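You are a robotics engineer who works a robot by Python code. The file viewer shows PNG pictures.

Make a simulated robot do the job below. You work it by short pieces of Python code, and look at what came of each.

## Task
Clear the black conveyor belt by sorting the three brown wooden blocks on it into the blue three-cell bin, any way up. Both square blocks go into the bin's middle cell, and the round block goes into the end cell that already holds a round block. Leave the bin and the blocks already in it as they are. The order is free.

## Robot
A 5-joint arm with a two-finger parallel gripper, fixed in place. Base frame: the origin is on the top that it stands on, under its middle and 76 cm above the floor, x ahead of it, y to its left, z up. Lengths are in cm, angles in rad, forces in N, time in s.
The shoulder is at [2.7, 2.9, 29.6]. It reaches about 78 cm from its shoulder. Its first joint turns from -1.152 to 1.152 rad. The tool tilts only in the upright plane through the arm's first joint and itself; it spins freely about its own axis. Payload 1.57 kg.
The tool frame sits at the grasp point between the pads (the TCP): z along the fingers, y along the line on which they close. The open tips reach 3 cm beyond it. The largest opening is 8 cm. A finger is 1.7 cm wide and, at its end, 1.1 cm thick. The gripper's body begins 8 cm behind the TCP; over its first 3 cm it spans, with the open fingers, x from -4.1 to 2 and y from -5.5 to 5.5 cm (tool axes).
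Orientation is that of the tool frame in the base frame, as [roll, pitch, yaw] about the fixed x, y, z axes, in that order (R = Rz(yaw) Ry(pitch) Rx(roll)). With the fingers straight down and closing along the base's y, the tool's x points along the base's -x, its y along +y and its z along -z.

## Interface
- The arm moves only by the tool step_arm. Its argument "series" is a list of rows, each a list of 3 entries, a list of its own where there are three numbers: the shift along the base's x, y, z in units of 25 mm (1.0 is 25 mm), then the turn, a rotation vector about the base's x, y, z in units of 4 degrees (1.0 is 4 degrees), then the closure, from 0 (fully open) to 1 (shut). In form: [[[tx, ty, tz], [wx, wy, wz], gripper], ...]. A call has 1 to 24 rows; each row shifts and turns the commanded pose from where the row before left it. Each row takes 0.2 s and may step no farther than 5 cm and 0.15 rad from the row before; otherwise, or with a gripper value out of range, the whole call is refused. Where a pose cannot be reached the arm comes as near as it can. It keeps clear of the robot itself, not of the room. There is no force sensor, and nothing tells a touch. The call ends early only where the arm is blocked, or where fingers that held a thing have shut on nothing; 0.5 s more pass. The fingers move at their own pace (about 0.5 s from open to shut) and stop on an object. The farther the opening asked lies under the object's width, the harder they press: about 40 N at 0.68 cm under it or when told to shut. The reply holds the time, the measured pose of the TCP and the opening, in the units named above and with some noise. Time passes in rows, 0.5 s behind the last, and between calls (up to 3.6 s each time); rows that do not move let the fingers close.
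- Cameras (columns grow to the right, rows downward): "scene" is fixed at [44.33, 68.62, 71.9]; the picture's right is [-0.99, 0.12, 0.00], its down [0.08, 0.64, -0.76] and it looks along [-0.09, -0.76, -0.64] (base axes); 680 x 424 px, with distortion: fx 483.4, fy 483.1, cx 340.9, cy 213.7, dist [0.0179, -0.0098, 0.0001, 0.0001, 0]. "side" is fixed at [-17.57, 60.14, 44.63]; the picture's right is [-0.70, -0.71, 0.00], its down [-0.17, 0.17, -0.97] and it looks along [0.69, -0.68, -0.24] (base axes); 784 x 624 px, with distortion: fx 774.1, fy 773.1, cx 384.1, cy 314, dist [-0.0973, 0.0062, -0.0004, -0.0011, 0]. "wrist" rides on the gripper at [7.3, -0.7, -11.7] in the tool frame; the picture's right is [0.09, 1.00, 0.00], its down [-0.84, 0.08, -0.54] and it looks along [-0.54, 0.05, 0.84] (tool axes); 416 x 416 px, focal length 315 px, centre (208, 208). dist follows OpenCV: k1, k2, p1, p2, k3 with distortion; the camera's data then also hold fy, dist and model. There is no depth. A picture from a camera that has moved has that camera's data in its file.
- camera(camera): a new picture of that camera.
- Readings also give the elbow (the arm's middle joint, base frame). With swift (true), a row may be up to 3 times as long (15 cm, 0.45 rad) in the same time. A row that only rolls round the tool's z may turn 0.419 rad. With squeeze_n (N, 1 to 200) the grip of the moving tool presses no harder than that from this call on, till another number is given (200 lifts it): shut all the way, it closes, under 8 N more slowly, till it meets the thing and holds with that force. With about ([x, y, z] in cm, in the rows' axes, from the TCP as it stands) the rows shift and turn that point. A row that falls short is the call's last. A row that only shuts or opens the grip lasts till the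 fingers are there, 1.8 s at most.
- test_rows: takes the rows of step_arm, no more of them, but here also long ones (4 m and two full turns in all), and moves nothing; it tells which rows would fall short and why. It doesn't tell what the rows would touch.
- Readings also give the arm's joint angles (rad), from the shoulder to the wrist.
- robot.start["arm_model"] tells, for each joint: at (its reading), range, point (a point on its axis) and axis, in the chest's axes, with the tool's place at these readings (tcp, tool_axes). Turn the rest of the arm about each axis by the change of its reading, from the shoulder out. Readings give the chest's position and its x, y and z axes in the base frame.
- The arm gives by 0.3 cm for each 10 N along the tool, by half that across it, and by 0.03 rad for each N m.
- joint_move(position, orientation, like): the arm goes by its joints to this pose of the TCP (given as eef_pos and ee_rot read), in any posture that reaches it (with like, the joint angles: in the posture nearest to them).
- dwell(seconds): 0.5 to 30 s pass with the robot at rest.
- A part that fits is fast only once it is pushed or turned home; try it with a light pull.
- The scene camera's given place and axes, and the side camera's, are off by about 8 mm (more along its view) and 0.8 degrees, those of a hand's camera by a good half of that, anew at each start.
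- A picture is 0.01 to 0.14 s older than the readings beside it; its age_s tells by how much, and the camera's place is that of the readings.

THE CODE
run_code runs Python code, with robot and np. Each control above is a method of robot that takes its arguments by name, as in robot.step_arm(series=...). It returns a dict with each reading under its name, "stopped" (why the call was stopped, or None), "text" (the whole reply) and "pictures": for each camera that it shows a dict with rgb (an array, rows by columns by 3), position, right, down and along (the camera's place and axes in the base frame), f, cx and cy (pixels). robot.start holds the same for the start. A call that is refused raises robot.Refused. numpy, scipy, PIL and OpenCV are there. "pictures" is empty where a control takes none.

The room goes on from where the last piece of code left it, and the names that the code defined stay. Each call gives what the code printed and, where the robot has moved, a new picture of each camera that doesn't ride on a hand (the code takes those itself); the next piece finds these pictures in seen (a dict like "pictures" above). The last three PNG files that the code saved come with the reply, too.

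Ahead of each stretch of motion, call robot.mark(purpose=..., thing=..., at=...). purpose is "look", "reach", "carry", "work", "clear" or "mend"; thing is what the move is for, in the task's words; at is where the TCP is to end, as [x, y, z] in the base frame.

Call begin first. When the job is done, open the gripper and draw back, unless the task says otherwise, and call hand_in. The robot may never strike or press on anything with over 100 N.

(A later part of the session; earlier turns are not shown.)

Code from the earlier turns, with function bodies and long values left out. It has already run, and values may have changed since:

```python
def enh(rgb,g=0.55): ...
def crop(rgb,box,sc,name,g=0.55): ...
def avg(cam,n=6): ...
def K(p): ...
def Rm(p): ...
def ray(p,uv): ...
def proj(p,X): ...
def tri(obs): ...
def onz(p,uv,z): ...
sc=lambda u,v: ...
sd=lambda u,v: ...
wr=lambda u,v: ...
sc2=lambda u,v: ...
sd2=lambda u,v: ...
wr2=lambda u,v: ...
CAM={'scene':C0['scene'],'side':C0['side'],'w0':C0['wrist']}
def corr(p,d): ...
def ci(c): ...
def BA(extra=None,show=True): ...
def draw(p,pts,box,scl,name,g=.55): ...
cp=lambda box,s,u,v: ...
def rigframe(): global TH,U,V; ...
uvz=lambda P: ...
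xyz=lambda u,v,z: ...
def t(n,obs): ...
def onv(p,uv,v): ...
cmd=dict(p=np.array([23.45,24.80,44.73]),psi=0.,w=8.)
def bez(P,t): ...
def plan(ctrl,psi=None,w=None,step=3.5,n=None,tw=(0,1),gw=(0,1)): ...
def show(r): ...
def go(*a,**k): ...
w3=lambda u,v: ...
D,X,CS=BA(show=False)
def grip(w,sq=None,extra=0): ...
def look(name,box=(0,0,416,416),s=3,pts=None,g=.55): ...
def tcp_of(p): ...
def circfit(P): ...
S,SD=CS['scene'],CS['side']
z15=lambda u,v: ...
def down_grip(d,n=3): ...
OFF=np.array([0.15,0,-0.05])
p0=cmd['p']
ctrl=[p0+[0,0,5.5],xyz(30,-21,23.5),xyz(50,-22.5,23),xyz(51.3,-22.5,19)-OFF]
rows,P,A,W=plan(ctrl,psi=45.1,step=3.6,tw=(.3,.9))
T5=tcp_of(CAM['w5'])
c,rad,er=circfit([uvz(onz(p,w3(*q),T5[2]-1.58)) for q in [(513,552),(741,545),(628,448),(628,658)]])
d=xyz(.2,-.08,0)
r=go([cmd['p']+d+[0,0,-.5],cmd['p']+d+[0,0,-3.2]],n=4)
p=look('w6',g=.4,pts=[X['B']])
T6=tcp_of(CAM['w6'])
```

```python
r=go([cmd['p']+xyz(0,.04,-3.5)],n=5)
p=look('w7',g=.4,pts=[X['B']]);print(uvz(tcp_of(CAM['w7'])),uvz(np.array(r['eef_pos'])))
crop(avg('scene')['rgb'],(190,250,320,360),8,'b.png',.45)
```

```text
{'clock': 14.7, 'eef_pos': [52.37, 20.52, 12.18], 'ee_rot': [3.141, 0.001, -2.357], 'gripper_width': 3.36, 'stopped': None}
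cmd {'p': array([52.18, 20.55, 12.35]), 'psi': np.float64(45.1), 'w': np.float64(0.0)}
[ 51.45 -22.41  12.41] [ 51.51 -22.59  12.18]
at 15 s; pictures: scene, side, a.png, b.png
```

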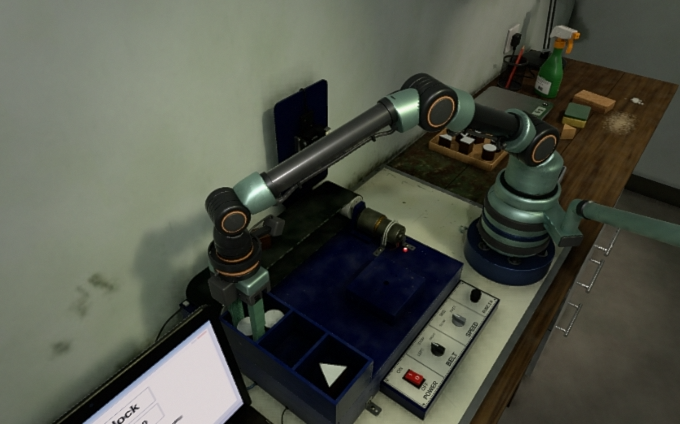

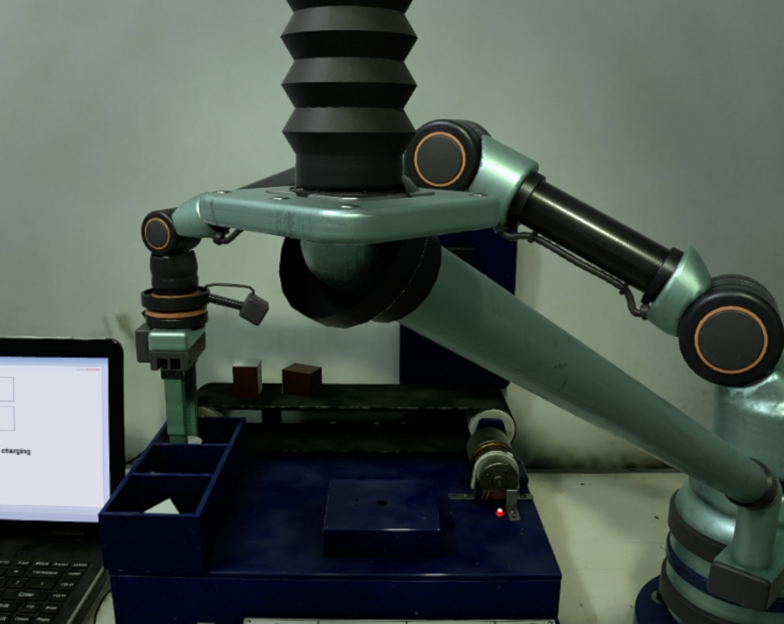

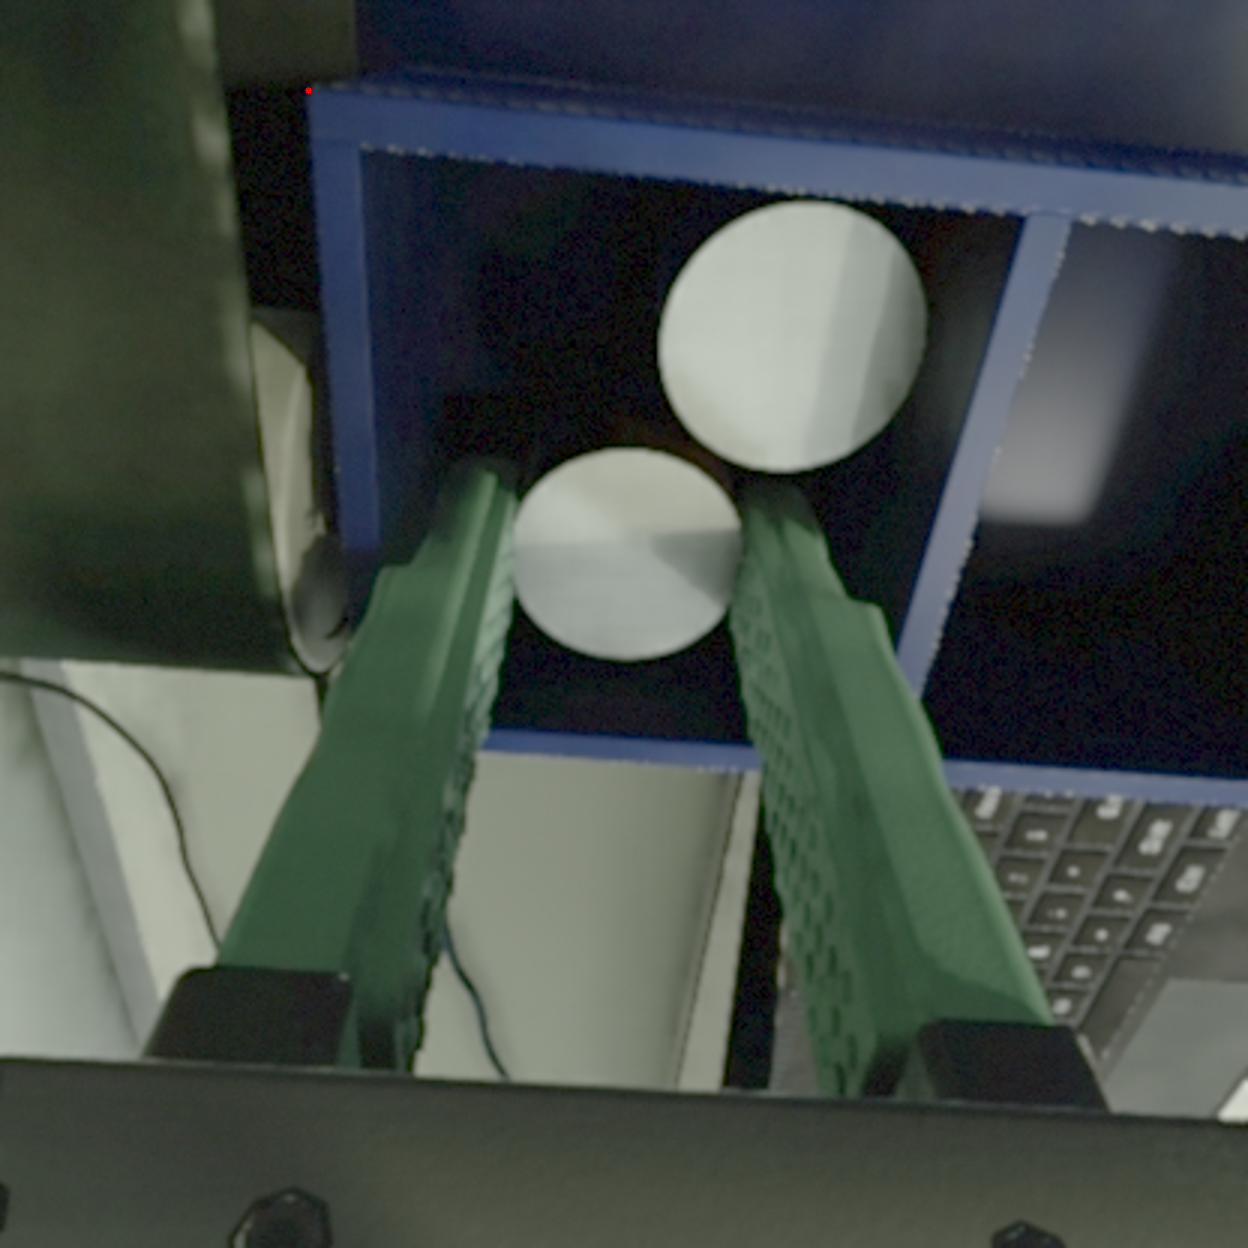

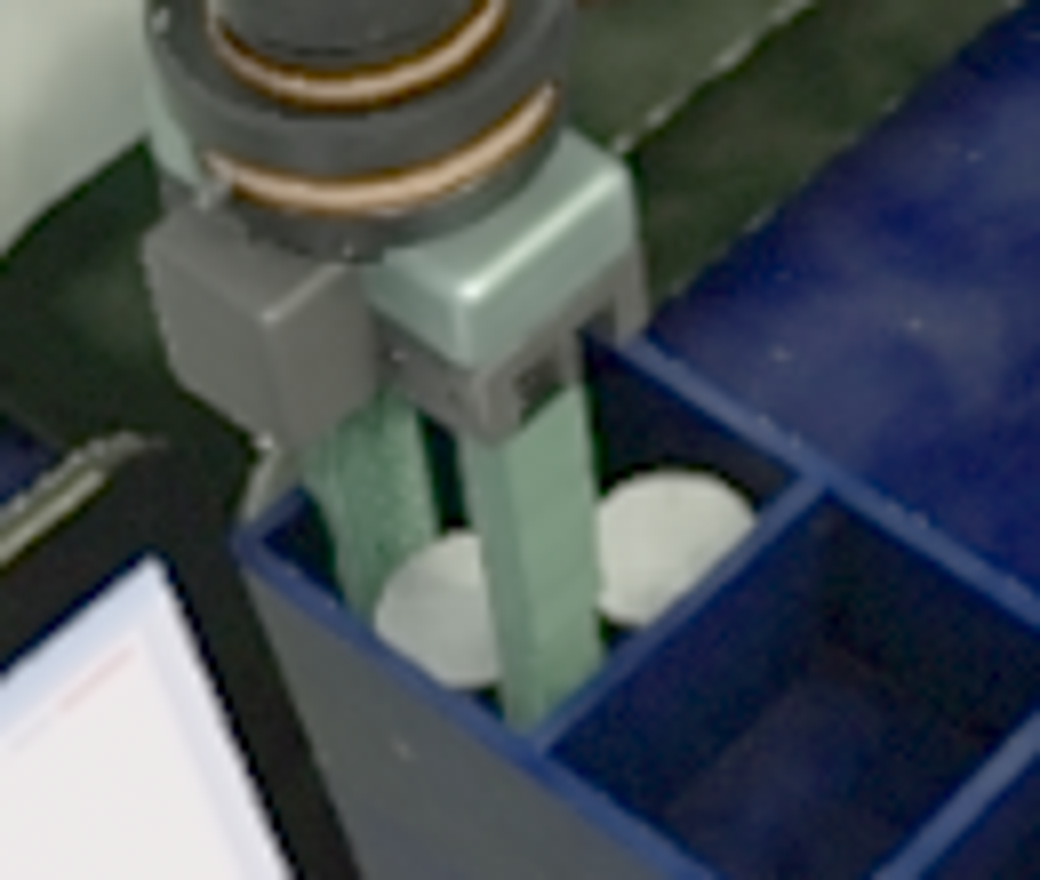

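```python
def plan2(segs,psi=None,w=None,step=3.5,n=None,tw=(0,1),gw=(0,1)):
    psi=cmd['psi'] if psi is None else psi; w=cmd['w'] if w is None else w
    pts=[cmd['p']]
    for sg in segs:
        a=pts[-1];pts+=[bez([a]+list(sg),t) for t in np.linspace(0,1,100)[1:]]
    pts=np.array(pts);s=np.r_[0,np.cumsum(np.linalg.norm(np.diff(pts,axis=0),axis=1))];L=s[-1]
    ease=lambda t:(lambda t:t*t*(3-2*t))(np.clip(t,0,1))
    if n is None: n=int(max(2,np.ceil(1.5*L/step),np.ceil(1.5*abs(psi-cmd['psi'])/8/(tw[1]-tw[0]))))
    tt=np.linspace(0,1,n+1)
    P=np.array([np.interp(ease(tt)*L,s,pts[:,i]) for i in range(3)]).T
    A=cmd['psi']+(psi-cmd['psi'])*ease((tt-tw[0])/(tw[1]-tw[0]))
    W=cmd['w']+(w-cmd['w'])*np.clip((tt-gw[0])/(gw[1]-gw[0]),0,1)
    rows=[[((P[i+1]-P[i])/2.5).tolist(),[0,0,float((A[i+1]-A[i])/4)],float(1-W[i+1]/8)] for i in range(n)]
    return rows,P,A,W
def go2(*a,**k):
    rows,P,A,W=plan2(*a,**k)
    tr=robot.test_rows(series=rows)['text'];assert 'every row' in tr,tr
    r=robot.step_arm(series=rows);show(r)
    if r['stopped']: raise RuntimeError(r['text'])
    cmd.update(p=P[-1],psi=A[-1],w=W[-1]);return r
OFF=np.array([0.12,0,-0.08])
robot.mark(purpose='clear',thing='round block',at=(cmd['p']+[0,0,5]).tolist())
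r=grip(3.9)
assert r['gripper_width']>3.65
S1c=np.mean([X[k] for k in ['s1a','s1b','s1c','s1d']],0)
robot.mark(purpose='reach',thing='upright square block',at=[S1c[0],S1c[1],18.3])
p0=cmd['p'];H=np.array([S1c[0],S1c[1],21.2])-OFF
r=go2([[p0+[0,0,5.5]],[p0+[0,0,12],H+[0,0,3.5],H]],w=5.4,step=3.0,gw=(.42,.6))
p=look('w8');print(uvz(tcp_of(CAM['w8'])),uvz(np.array(r['eef_pos'])))
crop(avg('scene')['rgb'],(190,200,340,360),6,'b.png',.45)
```

```text
{'clock': 15.7, 'eef_pos': [52.36, 20.51, 12.13], 'ee_rot': [3.141, 0.001, -2.357], 'gripper_width': 4.04, 'stopped': None}
{'clock': 18.2, 'eef_pos': [54.52, 10.49, 21.26], 'ee_rot': [-3.141, 0.003, -2.357], 'gripper_width': 5.44, 'stopped': None}
[ 45.88 -31.18  21.23] [ 45.93 -31.2   21.26]
at 18 s; pictures: scene, side, a.png, b.png
```

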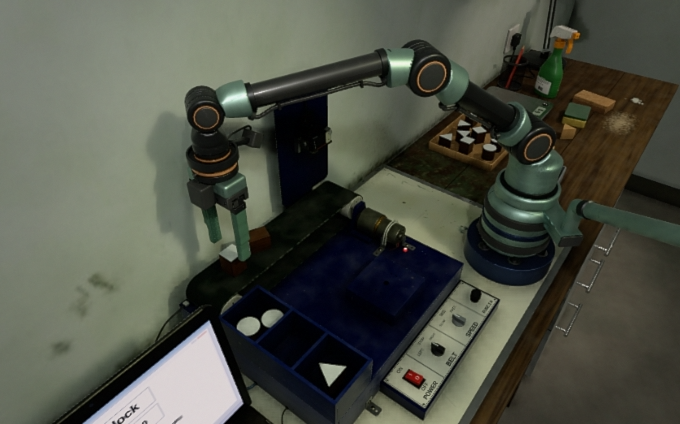

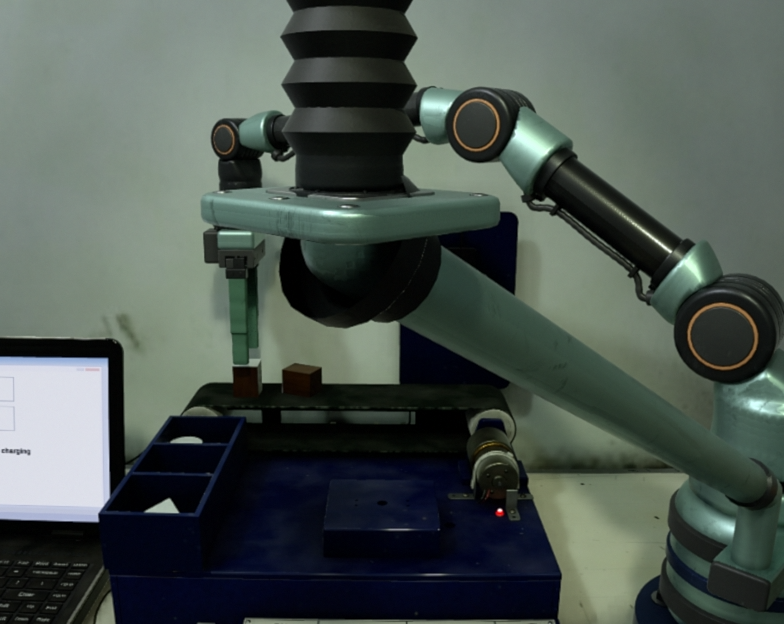

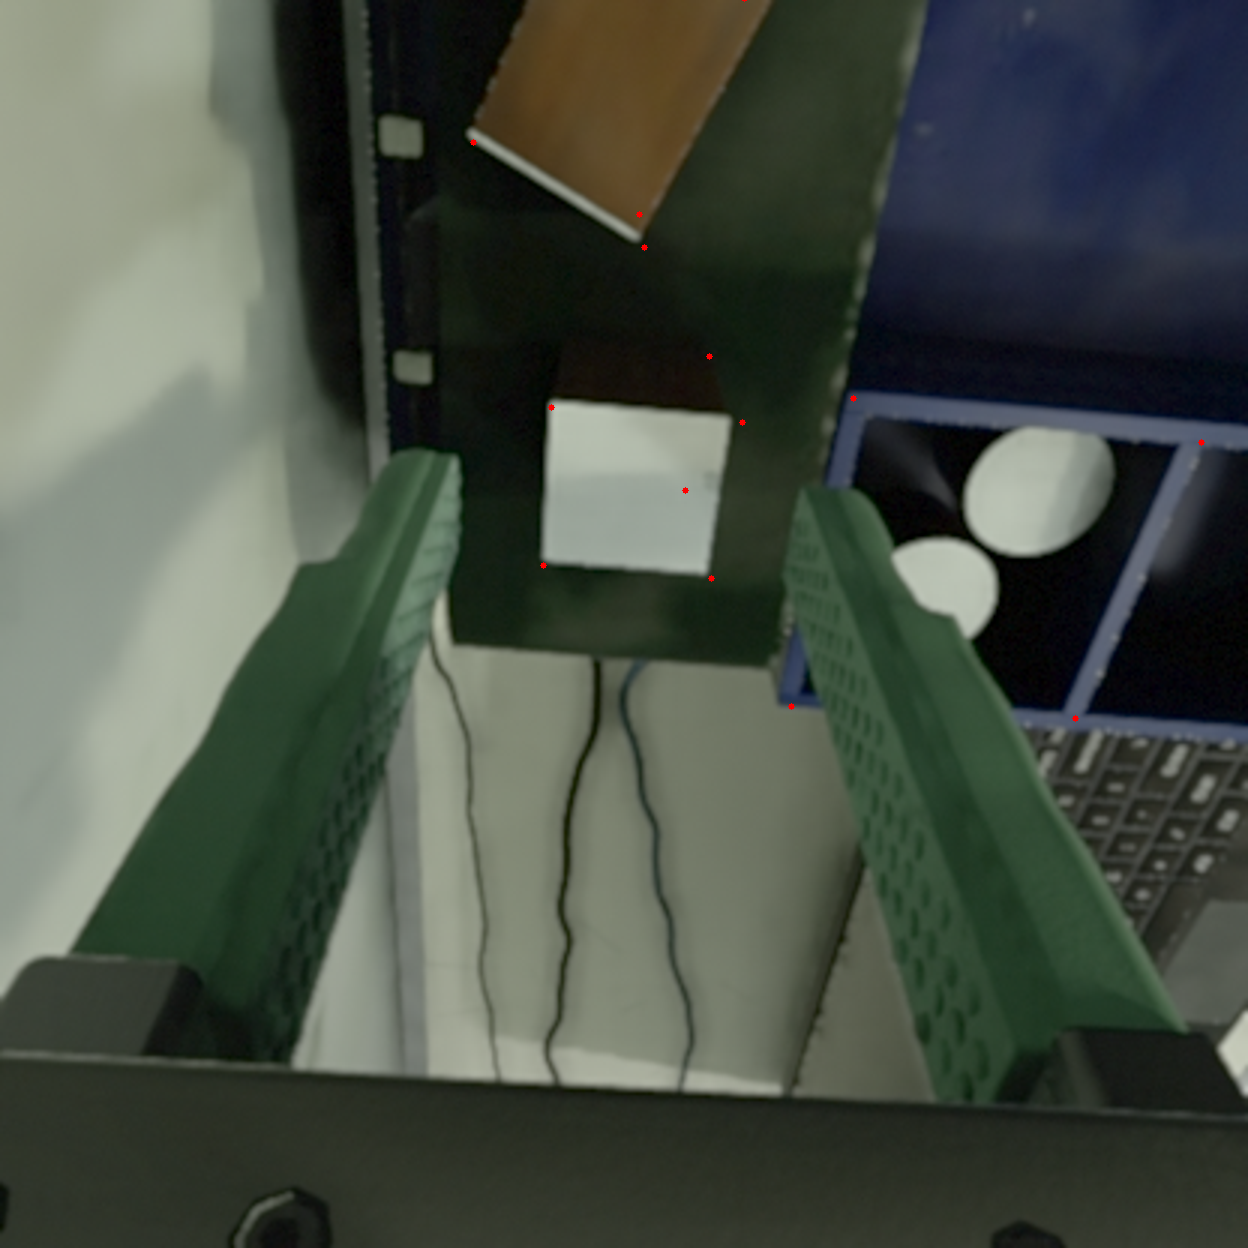

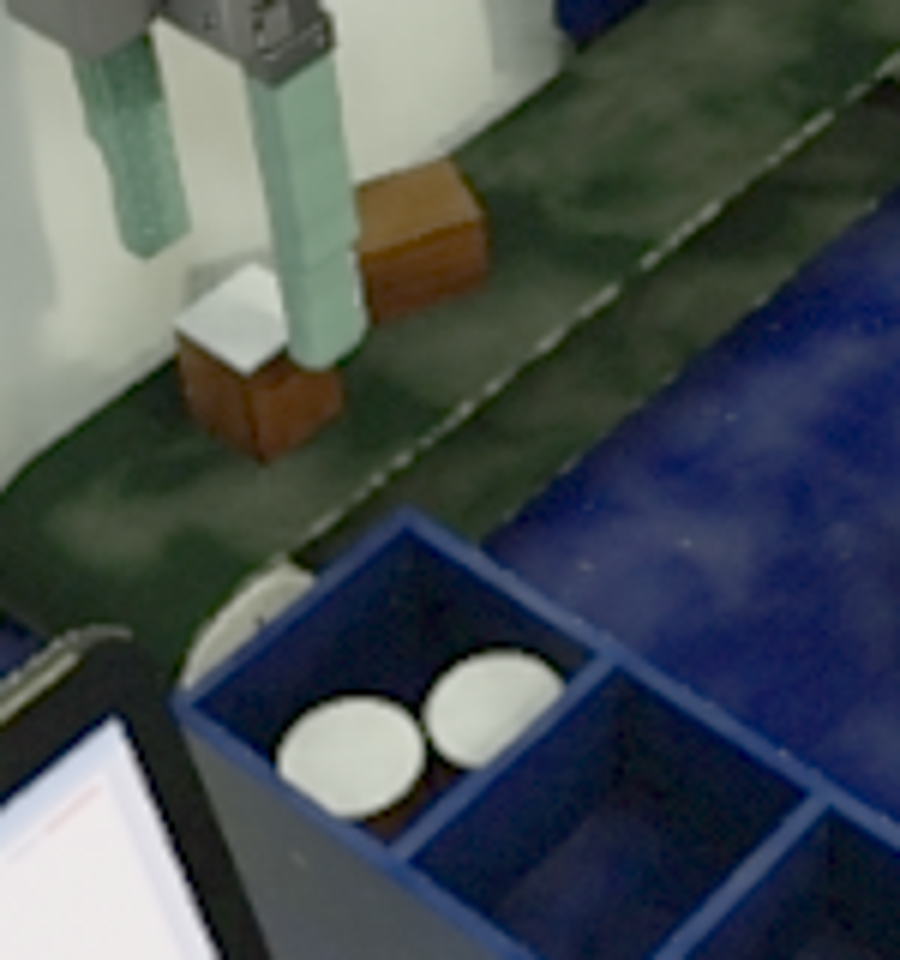

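```python
T8=tcp_of(CAM['w8'])
e=np.array([onz(p,w3(*q),17.17) for q in [(549,400),(731,414),(709,574),(541,561)]]);print(np.array([uvz(q) for q in e]))
d=e.mean(0)-T8;d[2]=18.4-T8[2];print(d)
robot.mark(purpose='reach',thing='upright square block',at=(T8+d).tolist())
r=down_grip(d)
p=look('w9',pts=[X['B']]);print(uvz(tcp_of(CAM['w9'])),uvz(np.array(r['eef_pos'])))
```

```text
[[ 44.42 -32.62  17.17]
 [ 44.38 -29.6   17.17]
 [ 47.44 -29.54  17.17]
 [ 47.45 -32.62  17.17]]
[-0.03  0.08 -2.83]
{'clock': 20.7, 'eef_pos': [54.64, 10.72, 18.3], 'ee_rot': [-3.141, 0.003, -2.357], 'gripper_width': 2.81, 'stopped': None}
[ 45.95 -31.    18.35] [ 46.17 -31.12  18.3 ]
at 21 s; pictures: scene, side, a.png
```

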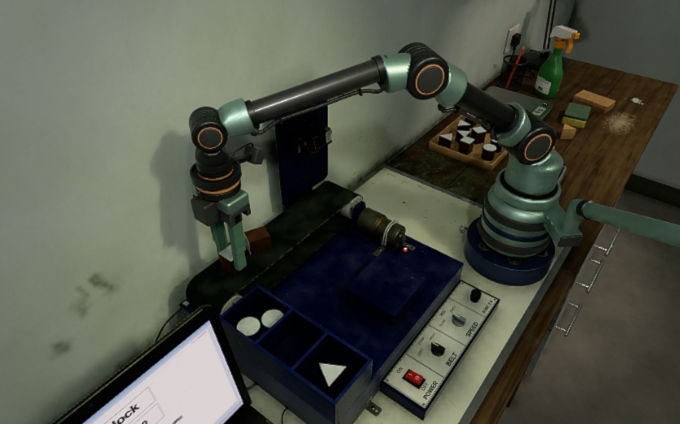

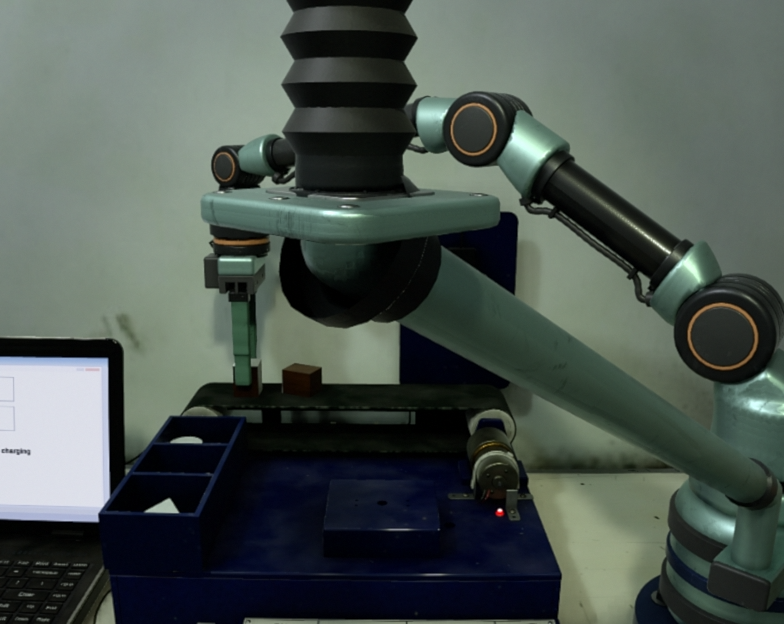

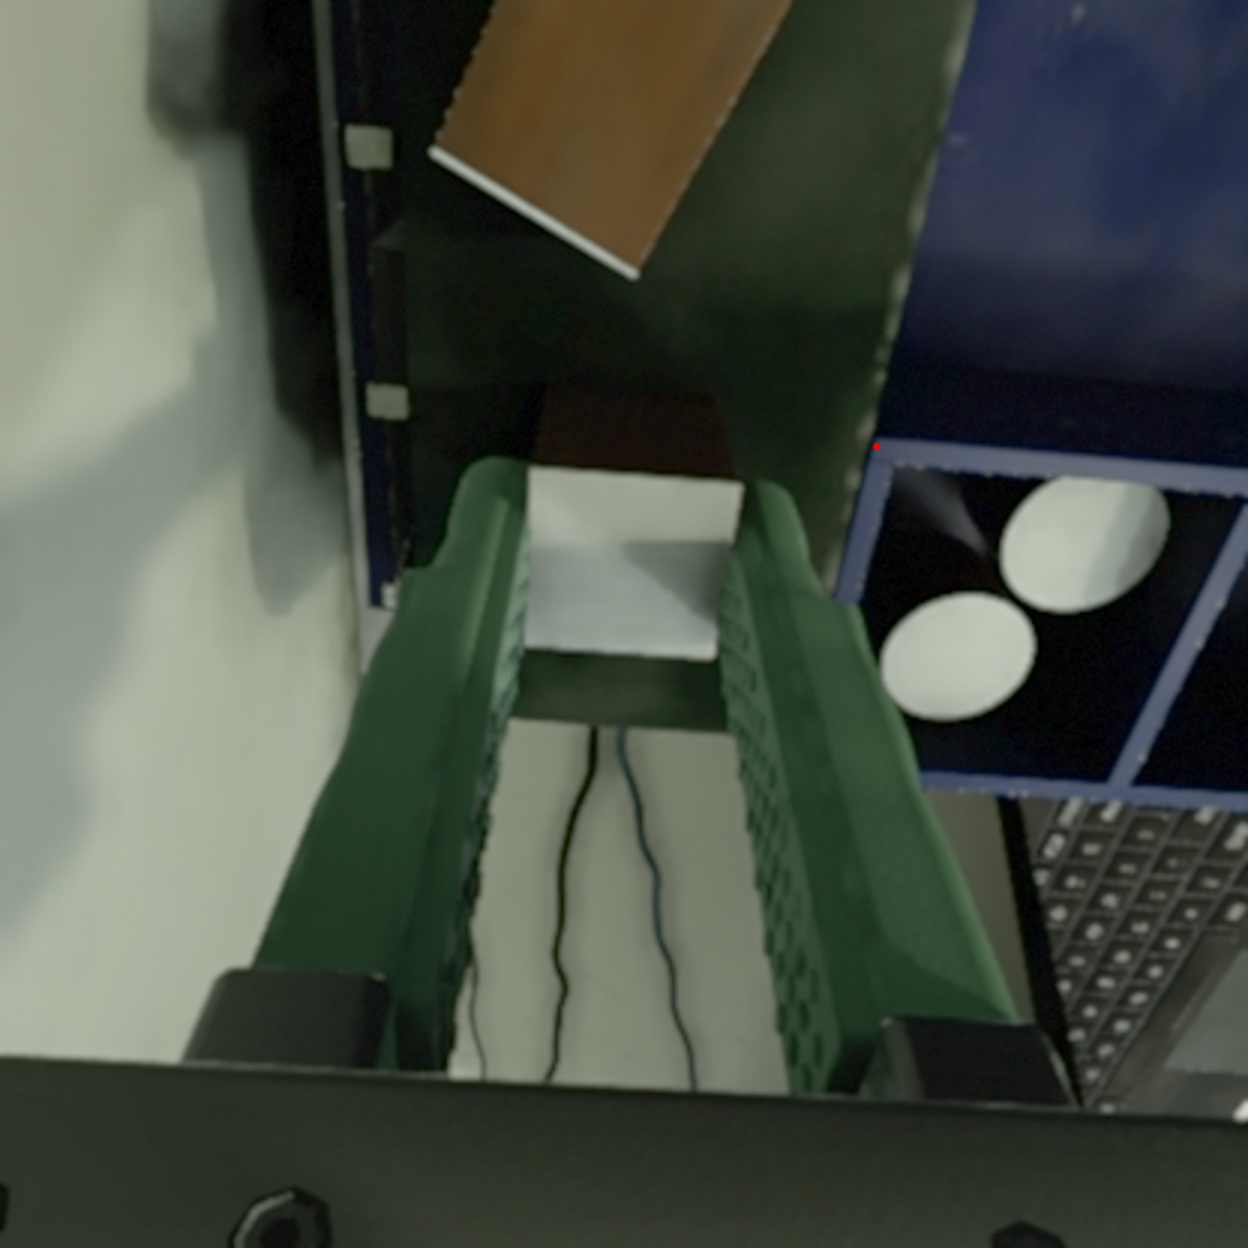

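```python
T9=tcp_of(CAM['w9'])
e=np.array([onz(p,w3(*q),17.17) for q in [(528,465),(743,483),(716,659),(524,646)]]);REL1=np.array([uvz(q-T9) for q in e]);print(REL1)
zg1=cmd['p'][2];print(cmd)
robot.mark(purpose='carry',thing='upright square block',at=xyz(47.55,-14.8,12.25).tolist())
p0=cmd['p'];H=xyz(48.1,-14.8,16.0)-OFF
r=go2([[p0+[0,0,4],H+[0,0,6.5],H+[0,0,2.7]],[H]],step=3.0)
p=look('w10',g=.4,pts=[X['B']]);print(uvz(tcp_of(CAM['w10'])),uvz(np.array(r['eef_pos'])))
crop(avg('scene')['rgb'],(210,270,340,380),8,'b.png',.45)
crop(avg('side')['rgb'],(120,380,270,500),7,'c.png',.45)
```

```text
[[-1.54 -1.54 -1.18]
 [-1.56  1.46 -1.18]
 [ 1.45  1.52 -1.18]
 [ 1.49 -1.49 -1.18]]
{'p': array([54.3 , 10.79, 18.45]), 'psi': np.float64(45.1), 'w': 0}
{'clock': 23.2, 'eef_pos': [44.44, 23.63, 16.1], 'ee_rot': [3.141, 0.003, -2.357], 'gripper_width': 2.81, 'stopped': None}
[ 48.09 -14.76  16.03] [ 48.11 -14.78  16.1 ]
at 23 s; pictures: scene, side, a.png, b.png, c.png
```

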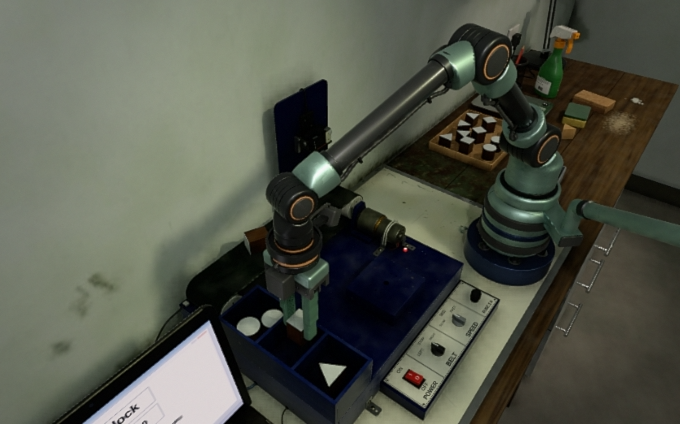

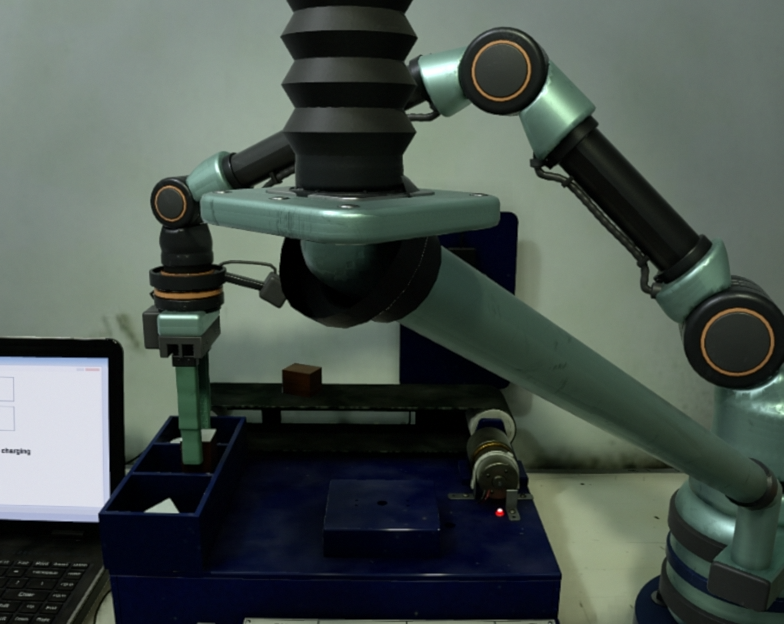

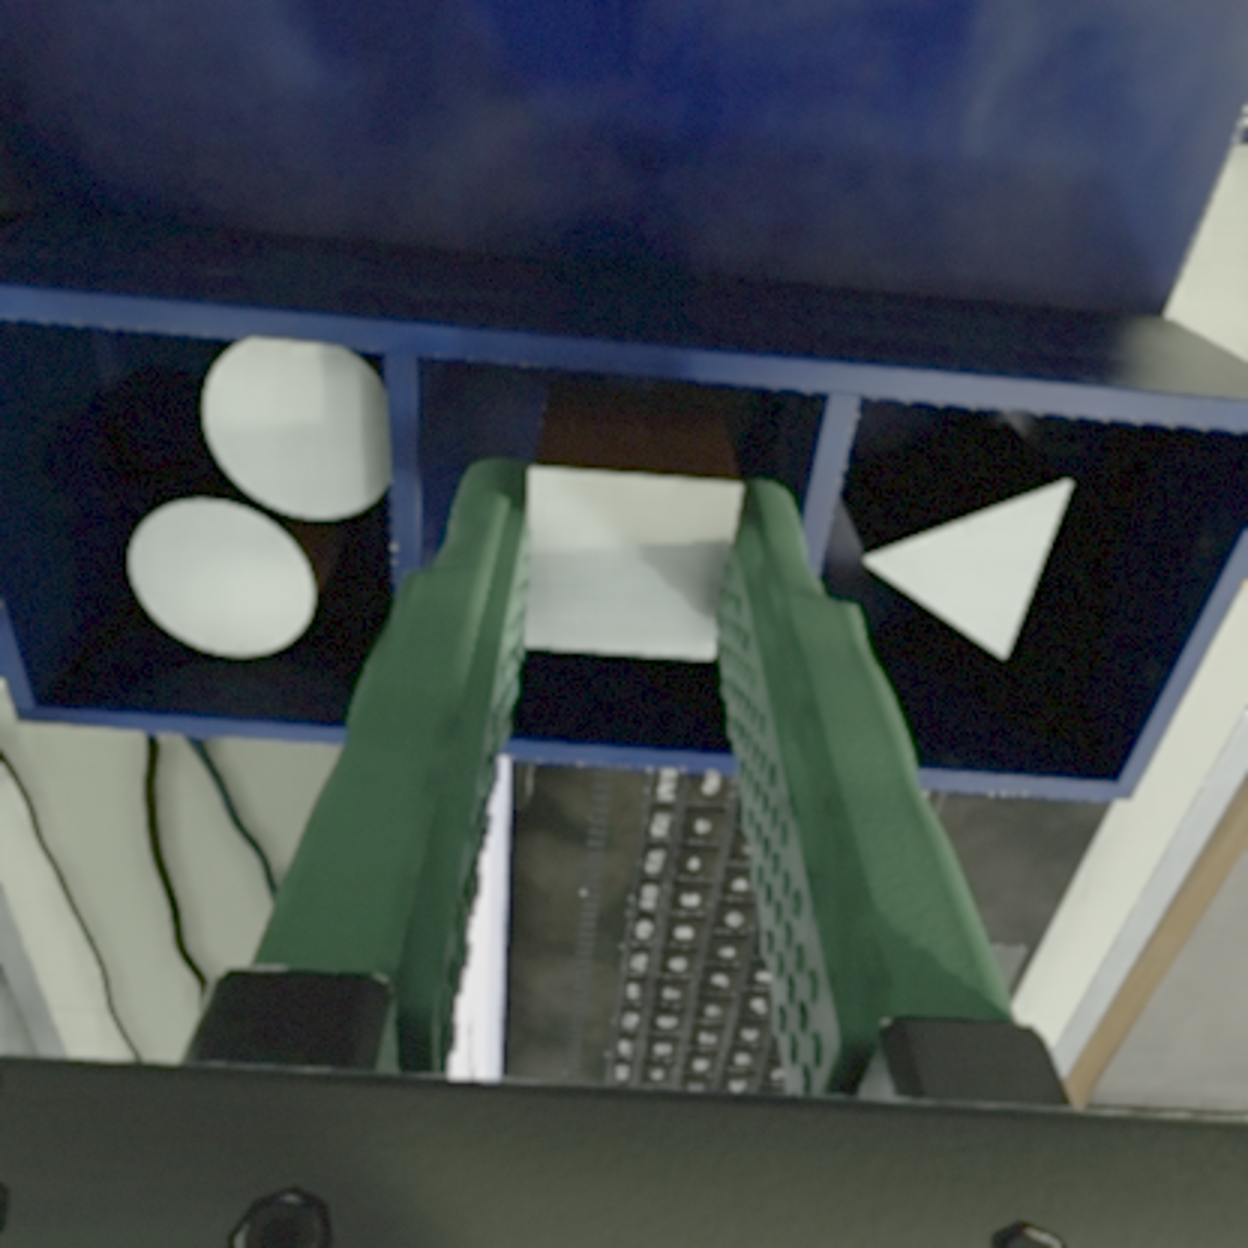

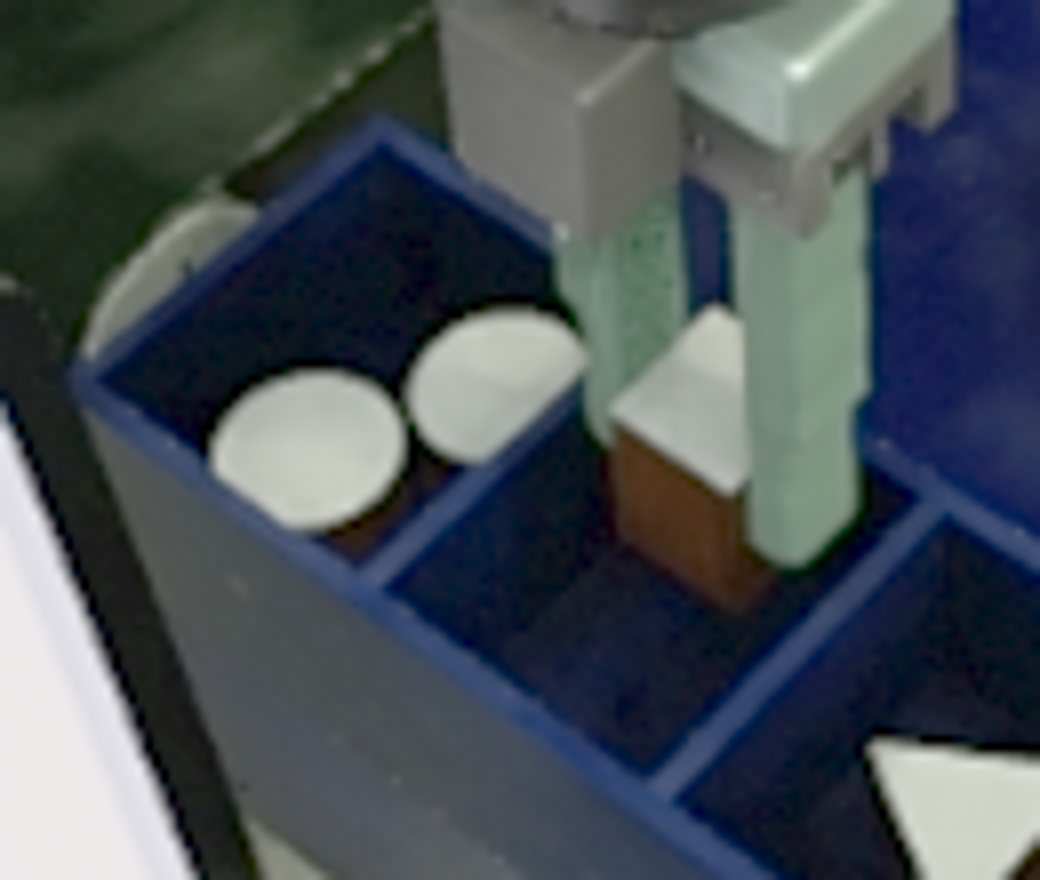

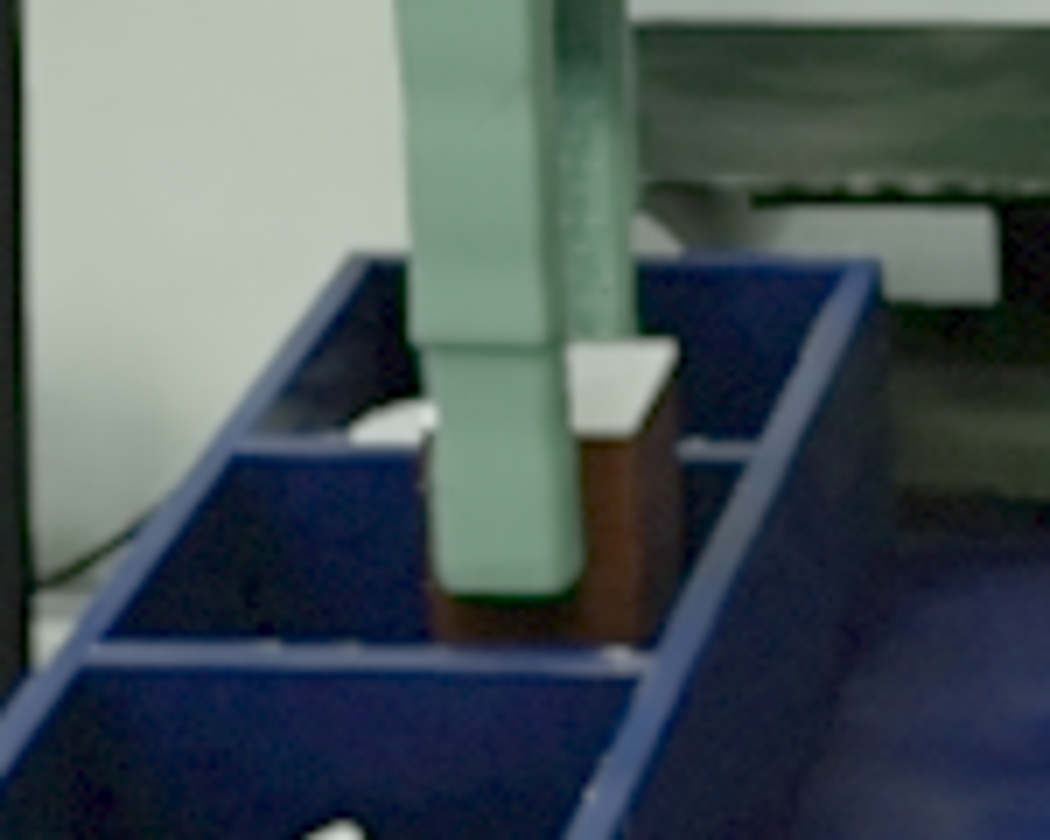

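```python
T10=tcp_of(CAM['w10'])
for n,q in dict(nl=(420,358),nr=(826,393),l2=(423,560),r2=(802,520),far=(620,745)).items(): print(n,uvz(onz(p,w3(*q),12.28)))
print(uvz(T10)+REL1)
for n,a,b in [('far-right',cp((120,380),7,679,338),cp((210,270),8,716,303))]: t(n,[(SD,a),(S,b)])
print(uvz(onz(SD,cp((120,380),7,748,461),12.33)),uvz(onz(SD,cp((120,380),7,648,648),12.33)),uvz(onz(SD,cp((120,380),7,100,641),12.33)))
```

```text
nl [ 46.03 -18.24  12.28]
nr [ 45.99 -11.77  12.28]
l2 [ 49.66 -18.27  12.28]
r2 [ 48.26 -11.71  12.28]
far [ 53.59 -14.4   12.28]
[[ 46.55 -16.3   14.86]
 [ 46.54 -13.3   14.86]
 [ 49.54 -13.23  14.86]
 [ 49.58 -16.24  14.86]]
far-right [44.36 21.46 15.06] [ 46.52 -16.26  15.06] [array([-0.2,  0.2]), array([ 0. , -0.2])]
[ 46.05 -18.27  12.33] [ 46.16 -12.01  12.33] [ 53.62 -11.9   12.33]
at 23 s; pictures: none, as the robot has not moved
```

```python
r=go([cmd['p']+xyz(-.3,-.2,-1),cmd['p']+xyz(-.45,-.2,-2.5),cmd['p']+xyz(-.45,-.2,-3.7)],n=5)
p=look('w11',g=.4,pts=[X['B']]);print(uvz(tcp_of(CAM['w11'])),uvz(np.array(r['eef_pos'])))
crop(avg('scene')['rgb'],(210,270,340,380),8,'b.png',.45)
```

```text
{'clock': 24.6, 'eef_pos': [44.12, 23.18, 12.42], 'ee_rot': [3.141, 0.003, -2.357], 'gripper_width': 2.81, 'stopped': None}
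cmd {'p': array([44.15, 23.15, 12.38]), 'psi': np.float64(45.1), 'w': np.float64(0.0)}
[ 47.47 -14.82  12.37] [ 47.57 -14.87  12.42]
at 25 s; pictures: scene, side, a.png, b.png
```

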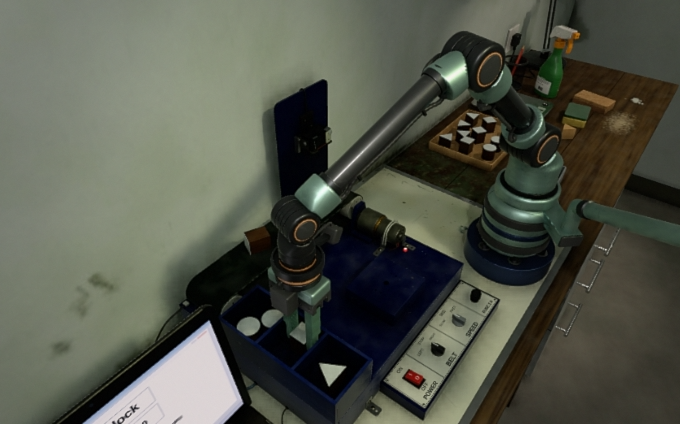

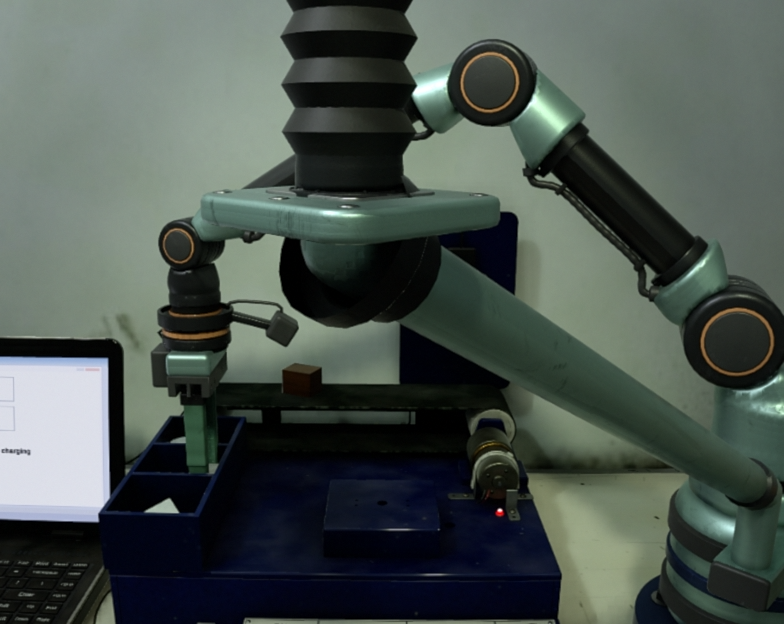

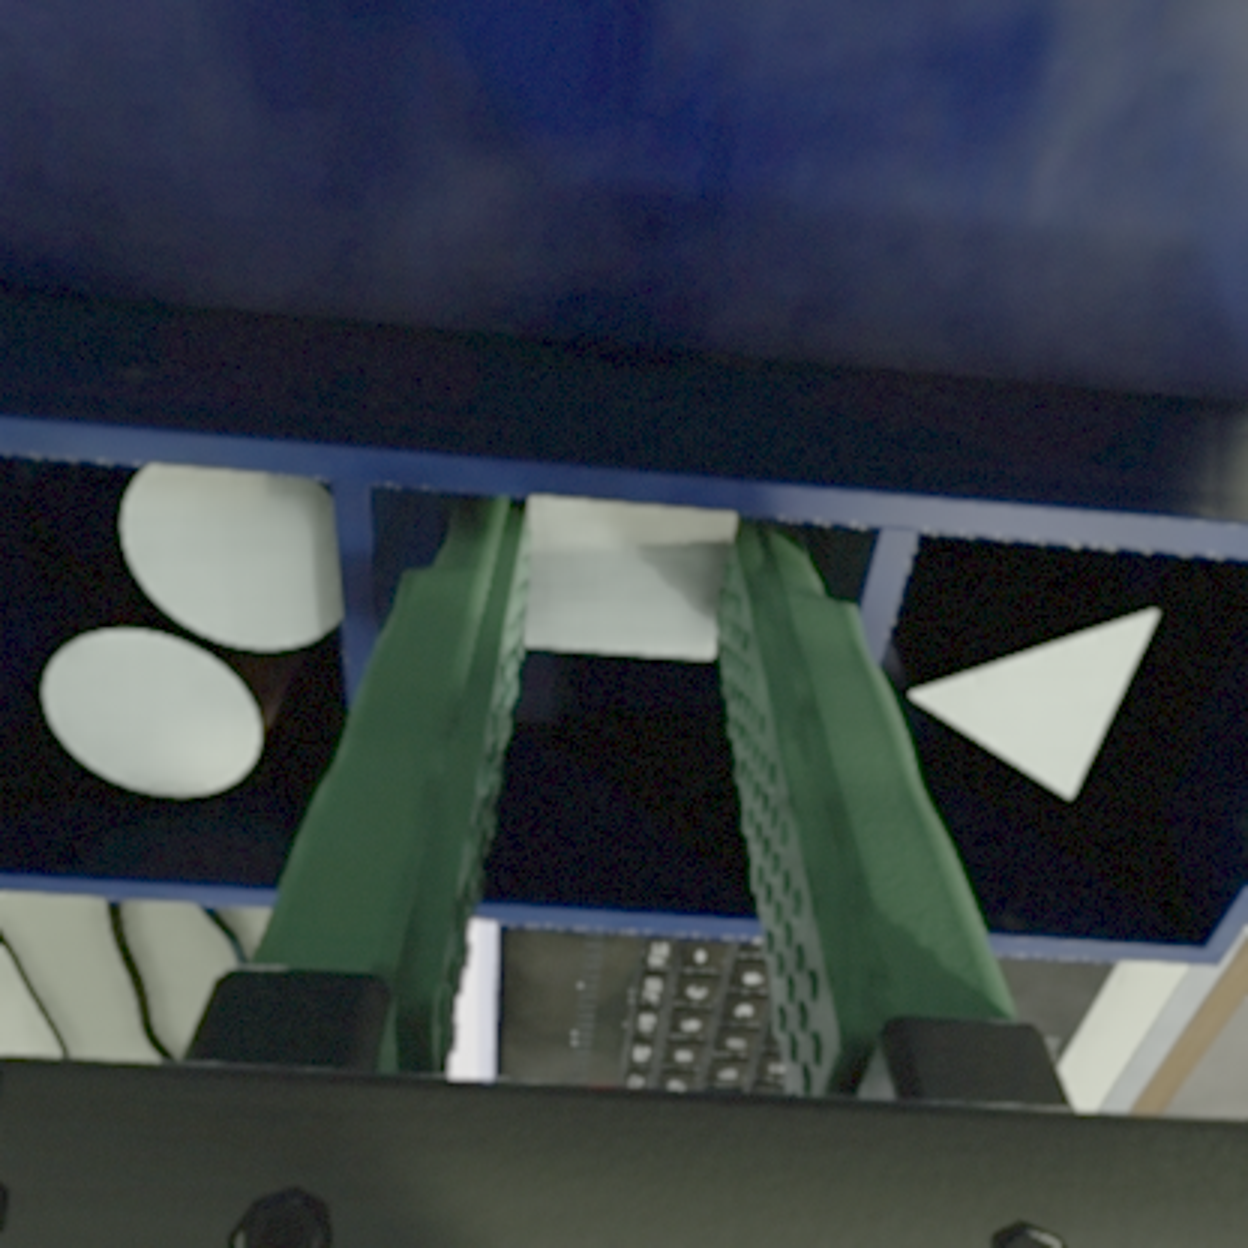

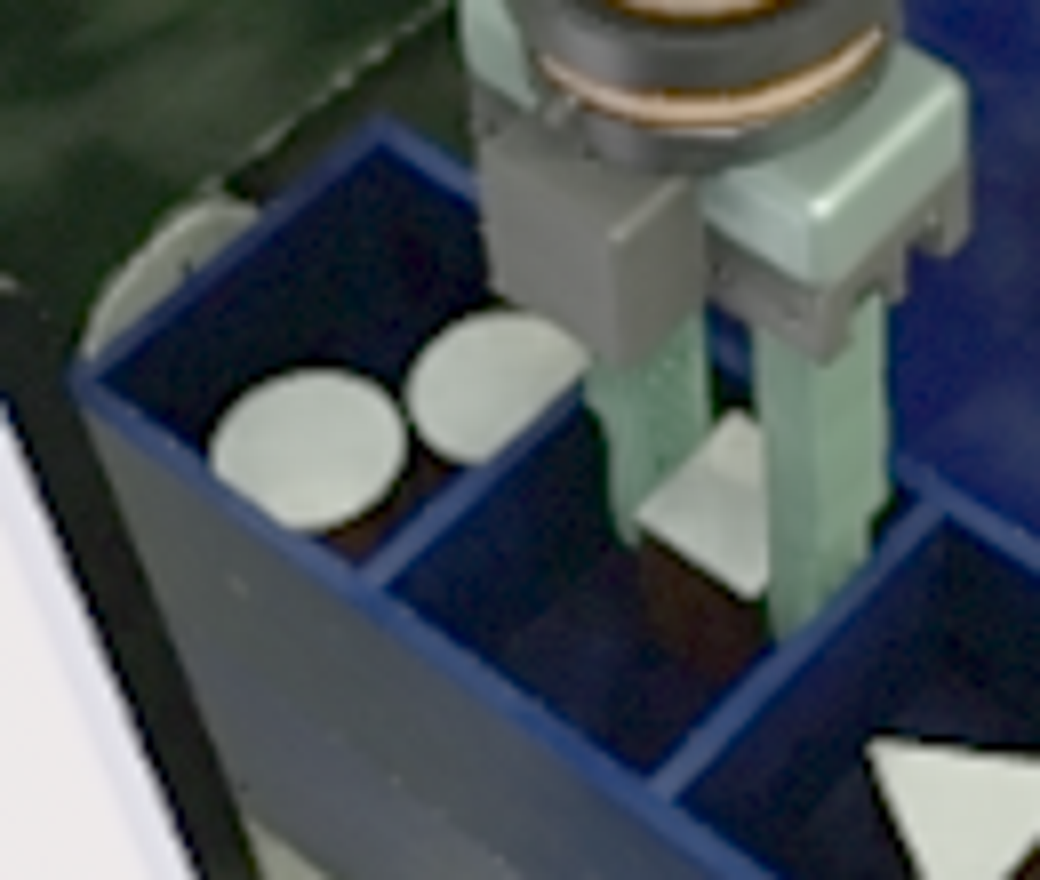

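```python
S2c=np.mean([X[k] for k in ['s2a','s2b','s2c','s2d']],0)
a,b=[onz(CS['w9'],w3(*q),16.3) for q in [(790,0),(638,275)]];ang=np.degrees(np.arctan2(*(b-a)[[1,0]]));print(S2c,ang)
assert 17<ang<24
robot.mark(purpose='clear',thing='upright square block',at=(cmd['p']+[0,0,5]).tolist())
r=grip(3.45)
assert r['gripper_width']>3.2
robot.mark(purpose='reach',thing='lying square block',at=[S2c[0],S2c[1],17.9])
p0=cmd['p'];H=np.array([S2c[0],S2c[1],20.4])-OFF
r=go2([[p0+[0,0,5]],[p0+[0,0,10.5],H+[0,0,4],H]],psi=ang,w=5.2,step=3.2,gw=(.42,.6),tw=(.35,.9))
p=look('w12');print(uvz(tcp_of(CAM['w12'])),uvz(np.array(r['eef_pos'])))
S12=avg('scene');crop(S12['rgb'],(210,270,340,380),8,'b.png',.45)
```

```text
[50.57  5.66 16.32] 20.87036131120012
{'clock': 25.4, 'eef_pos': [44.26, 23.2, 12.32], 'ee_rot': [3.141, 0.003, -2.357], 'gripper_width': 3.41, 'stopped': None}
{'clock': 28.5, 'eef_pos': [50.66, 5.65, 20.5], 'ee_rot': [3.14, -0.001, -2.778], 'gripper_width': 5.2, 'stopped': None}
[ 39.73 -31.7   20.6 ] [ 39.77 -31.88  20.5 ]
at 28 s; pictures: scene, side, a.png, b.png
```

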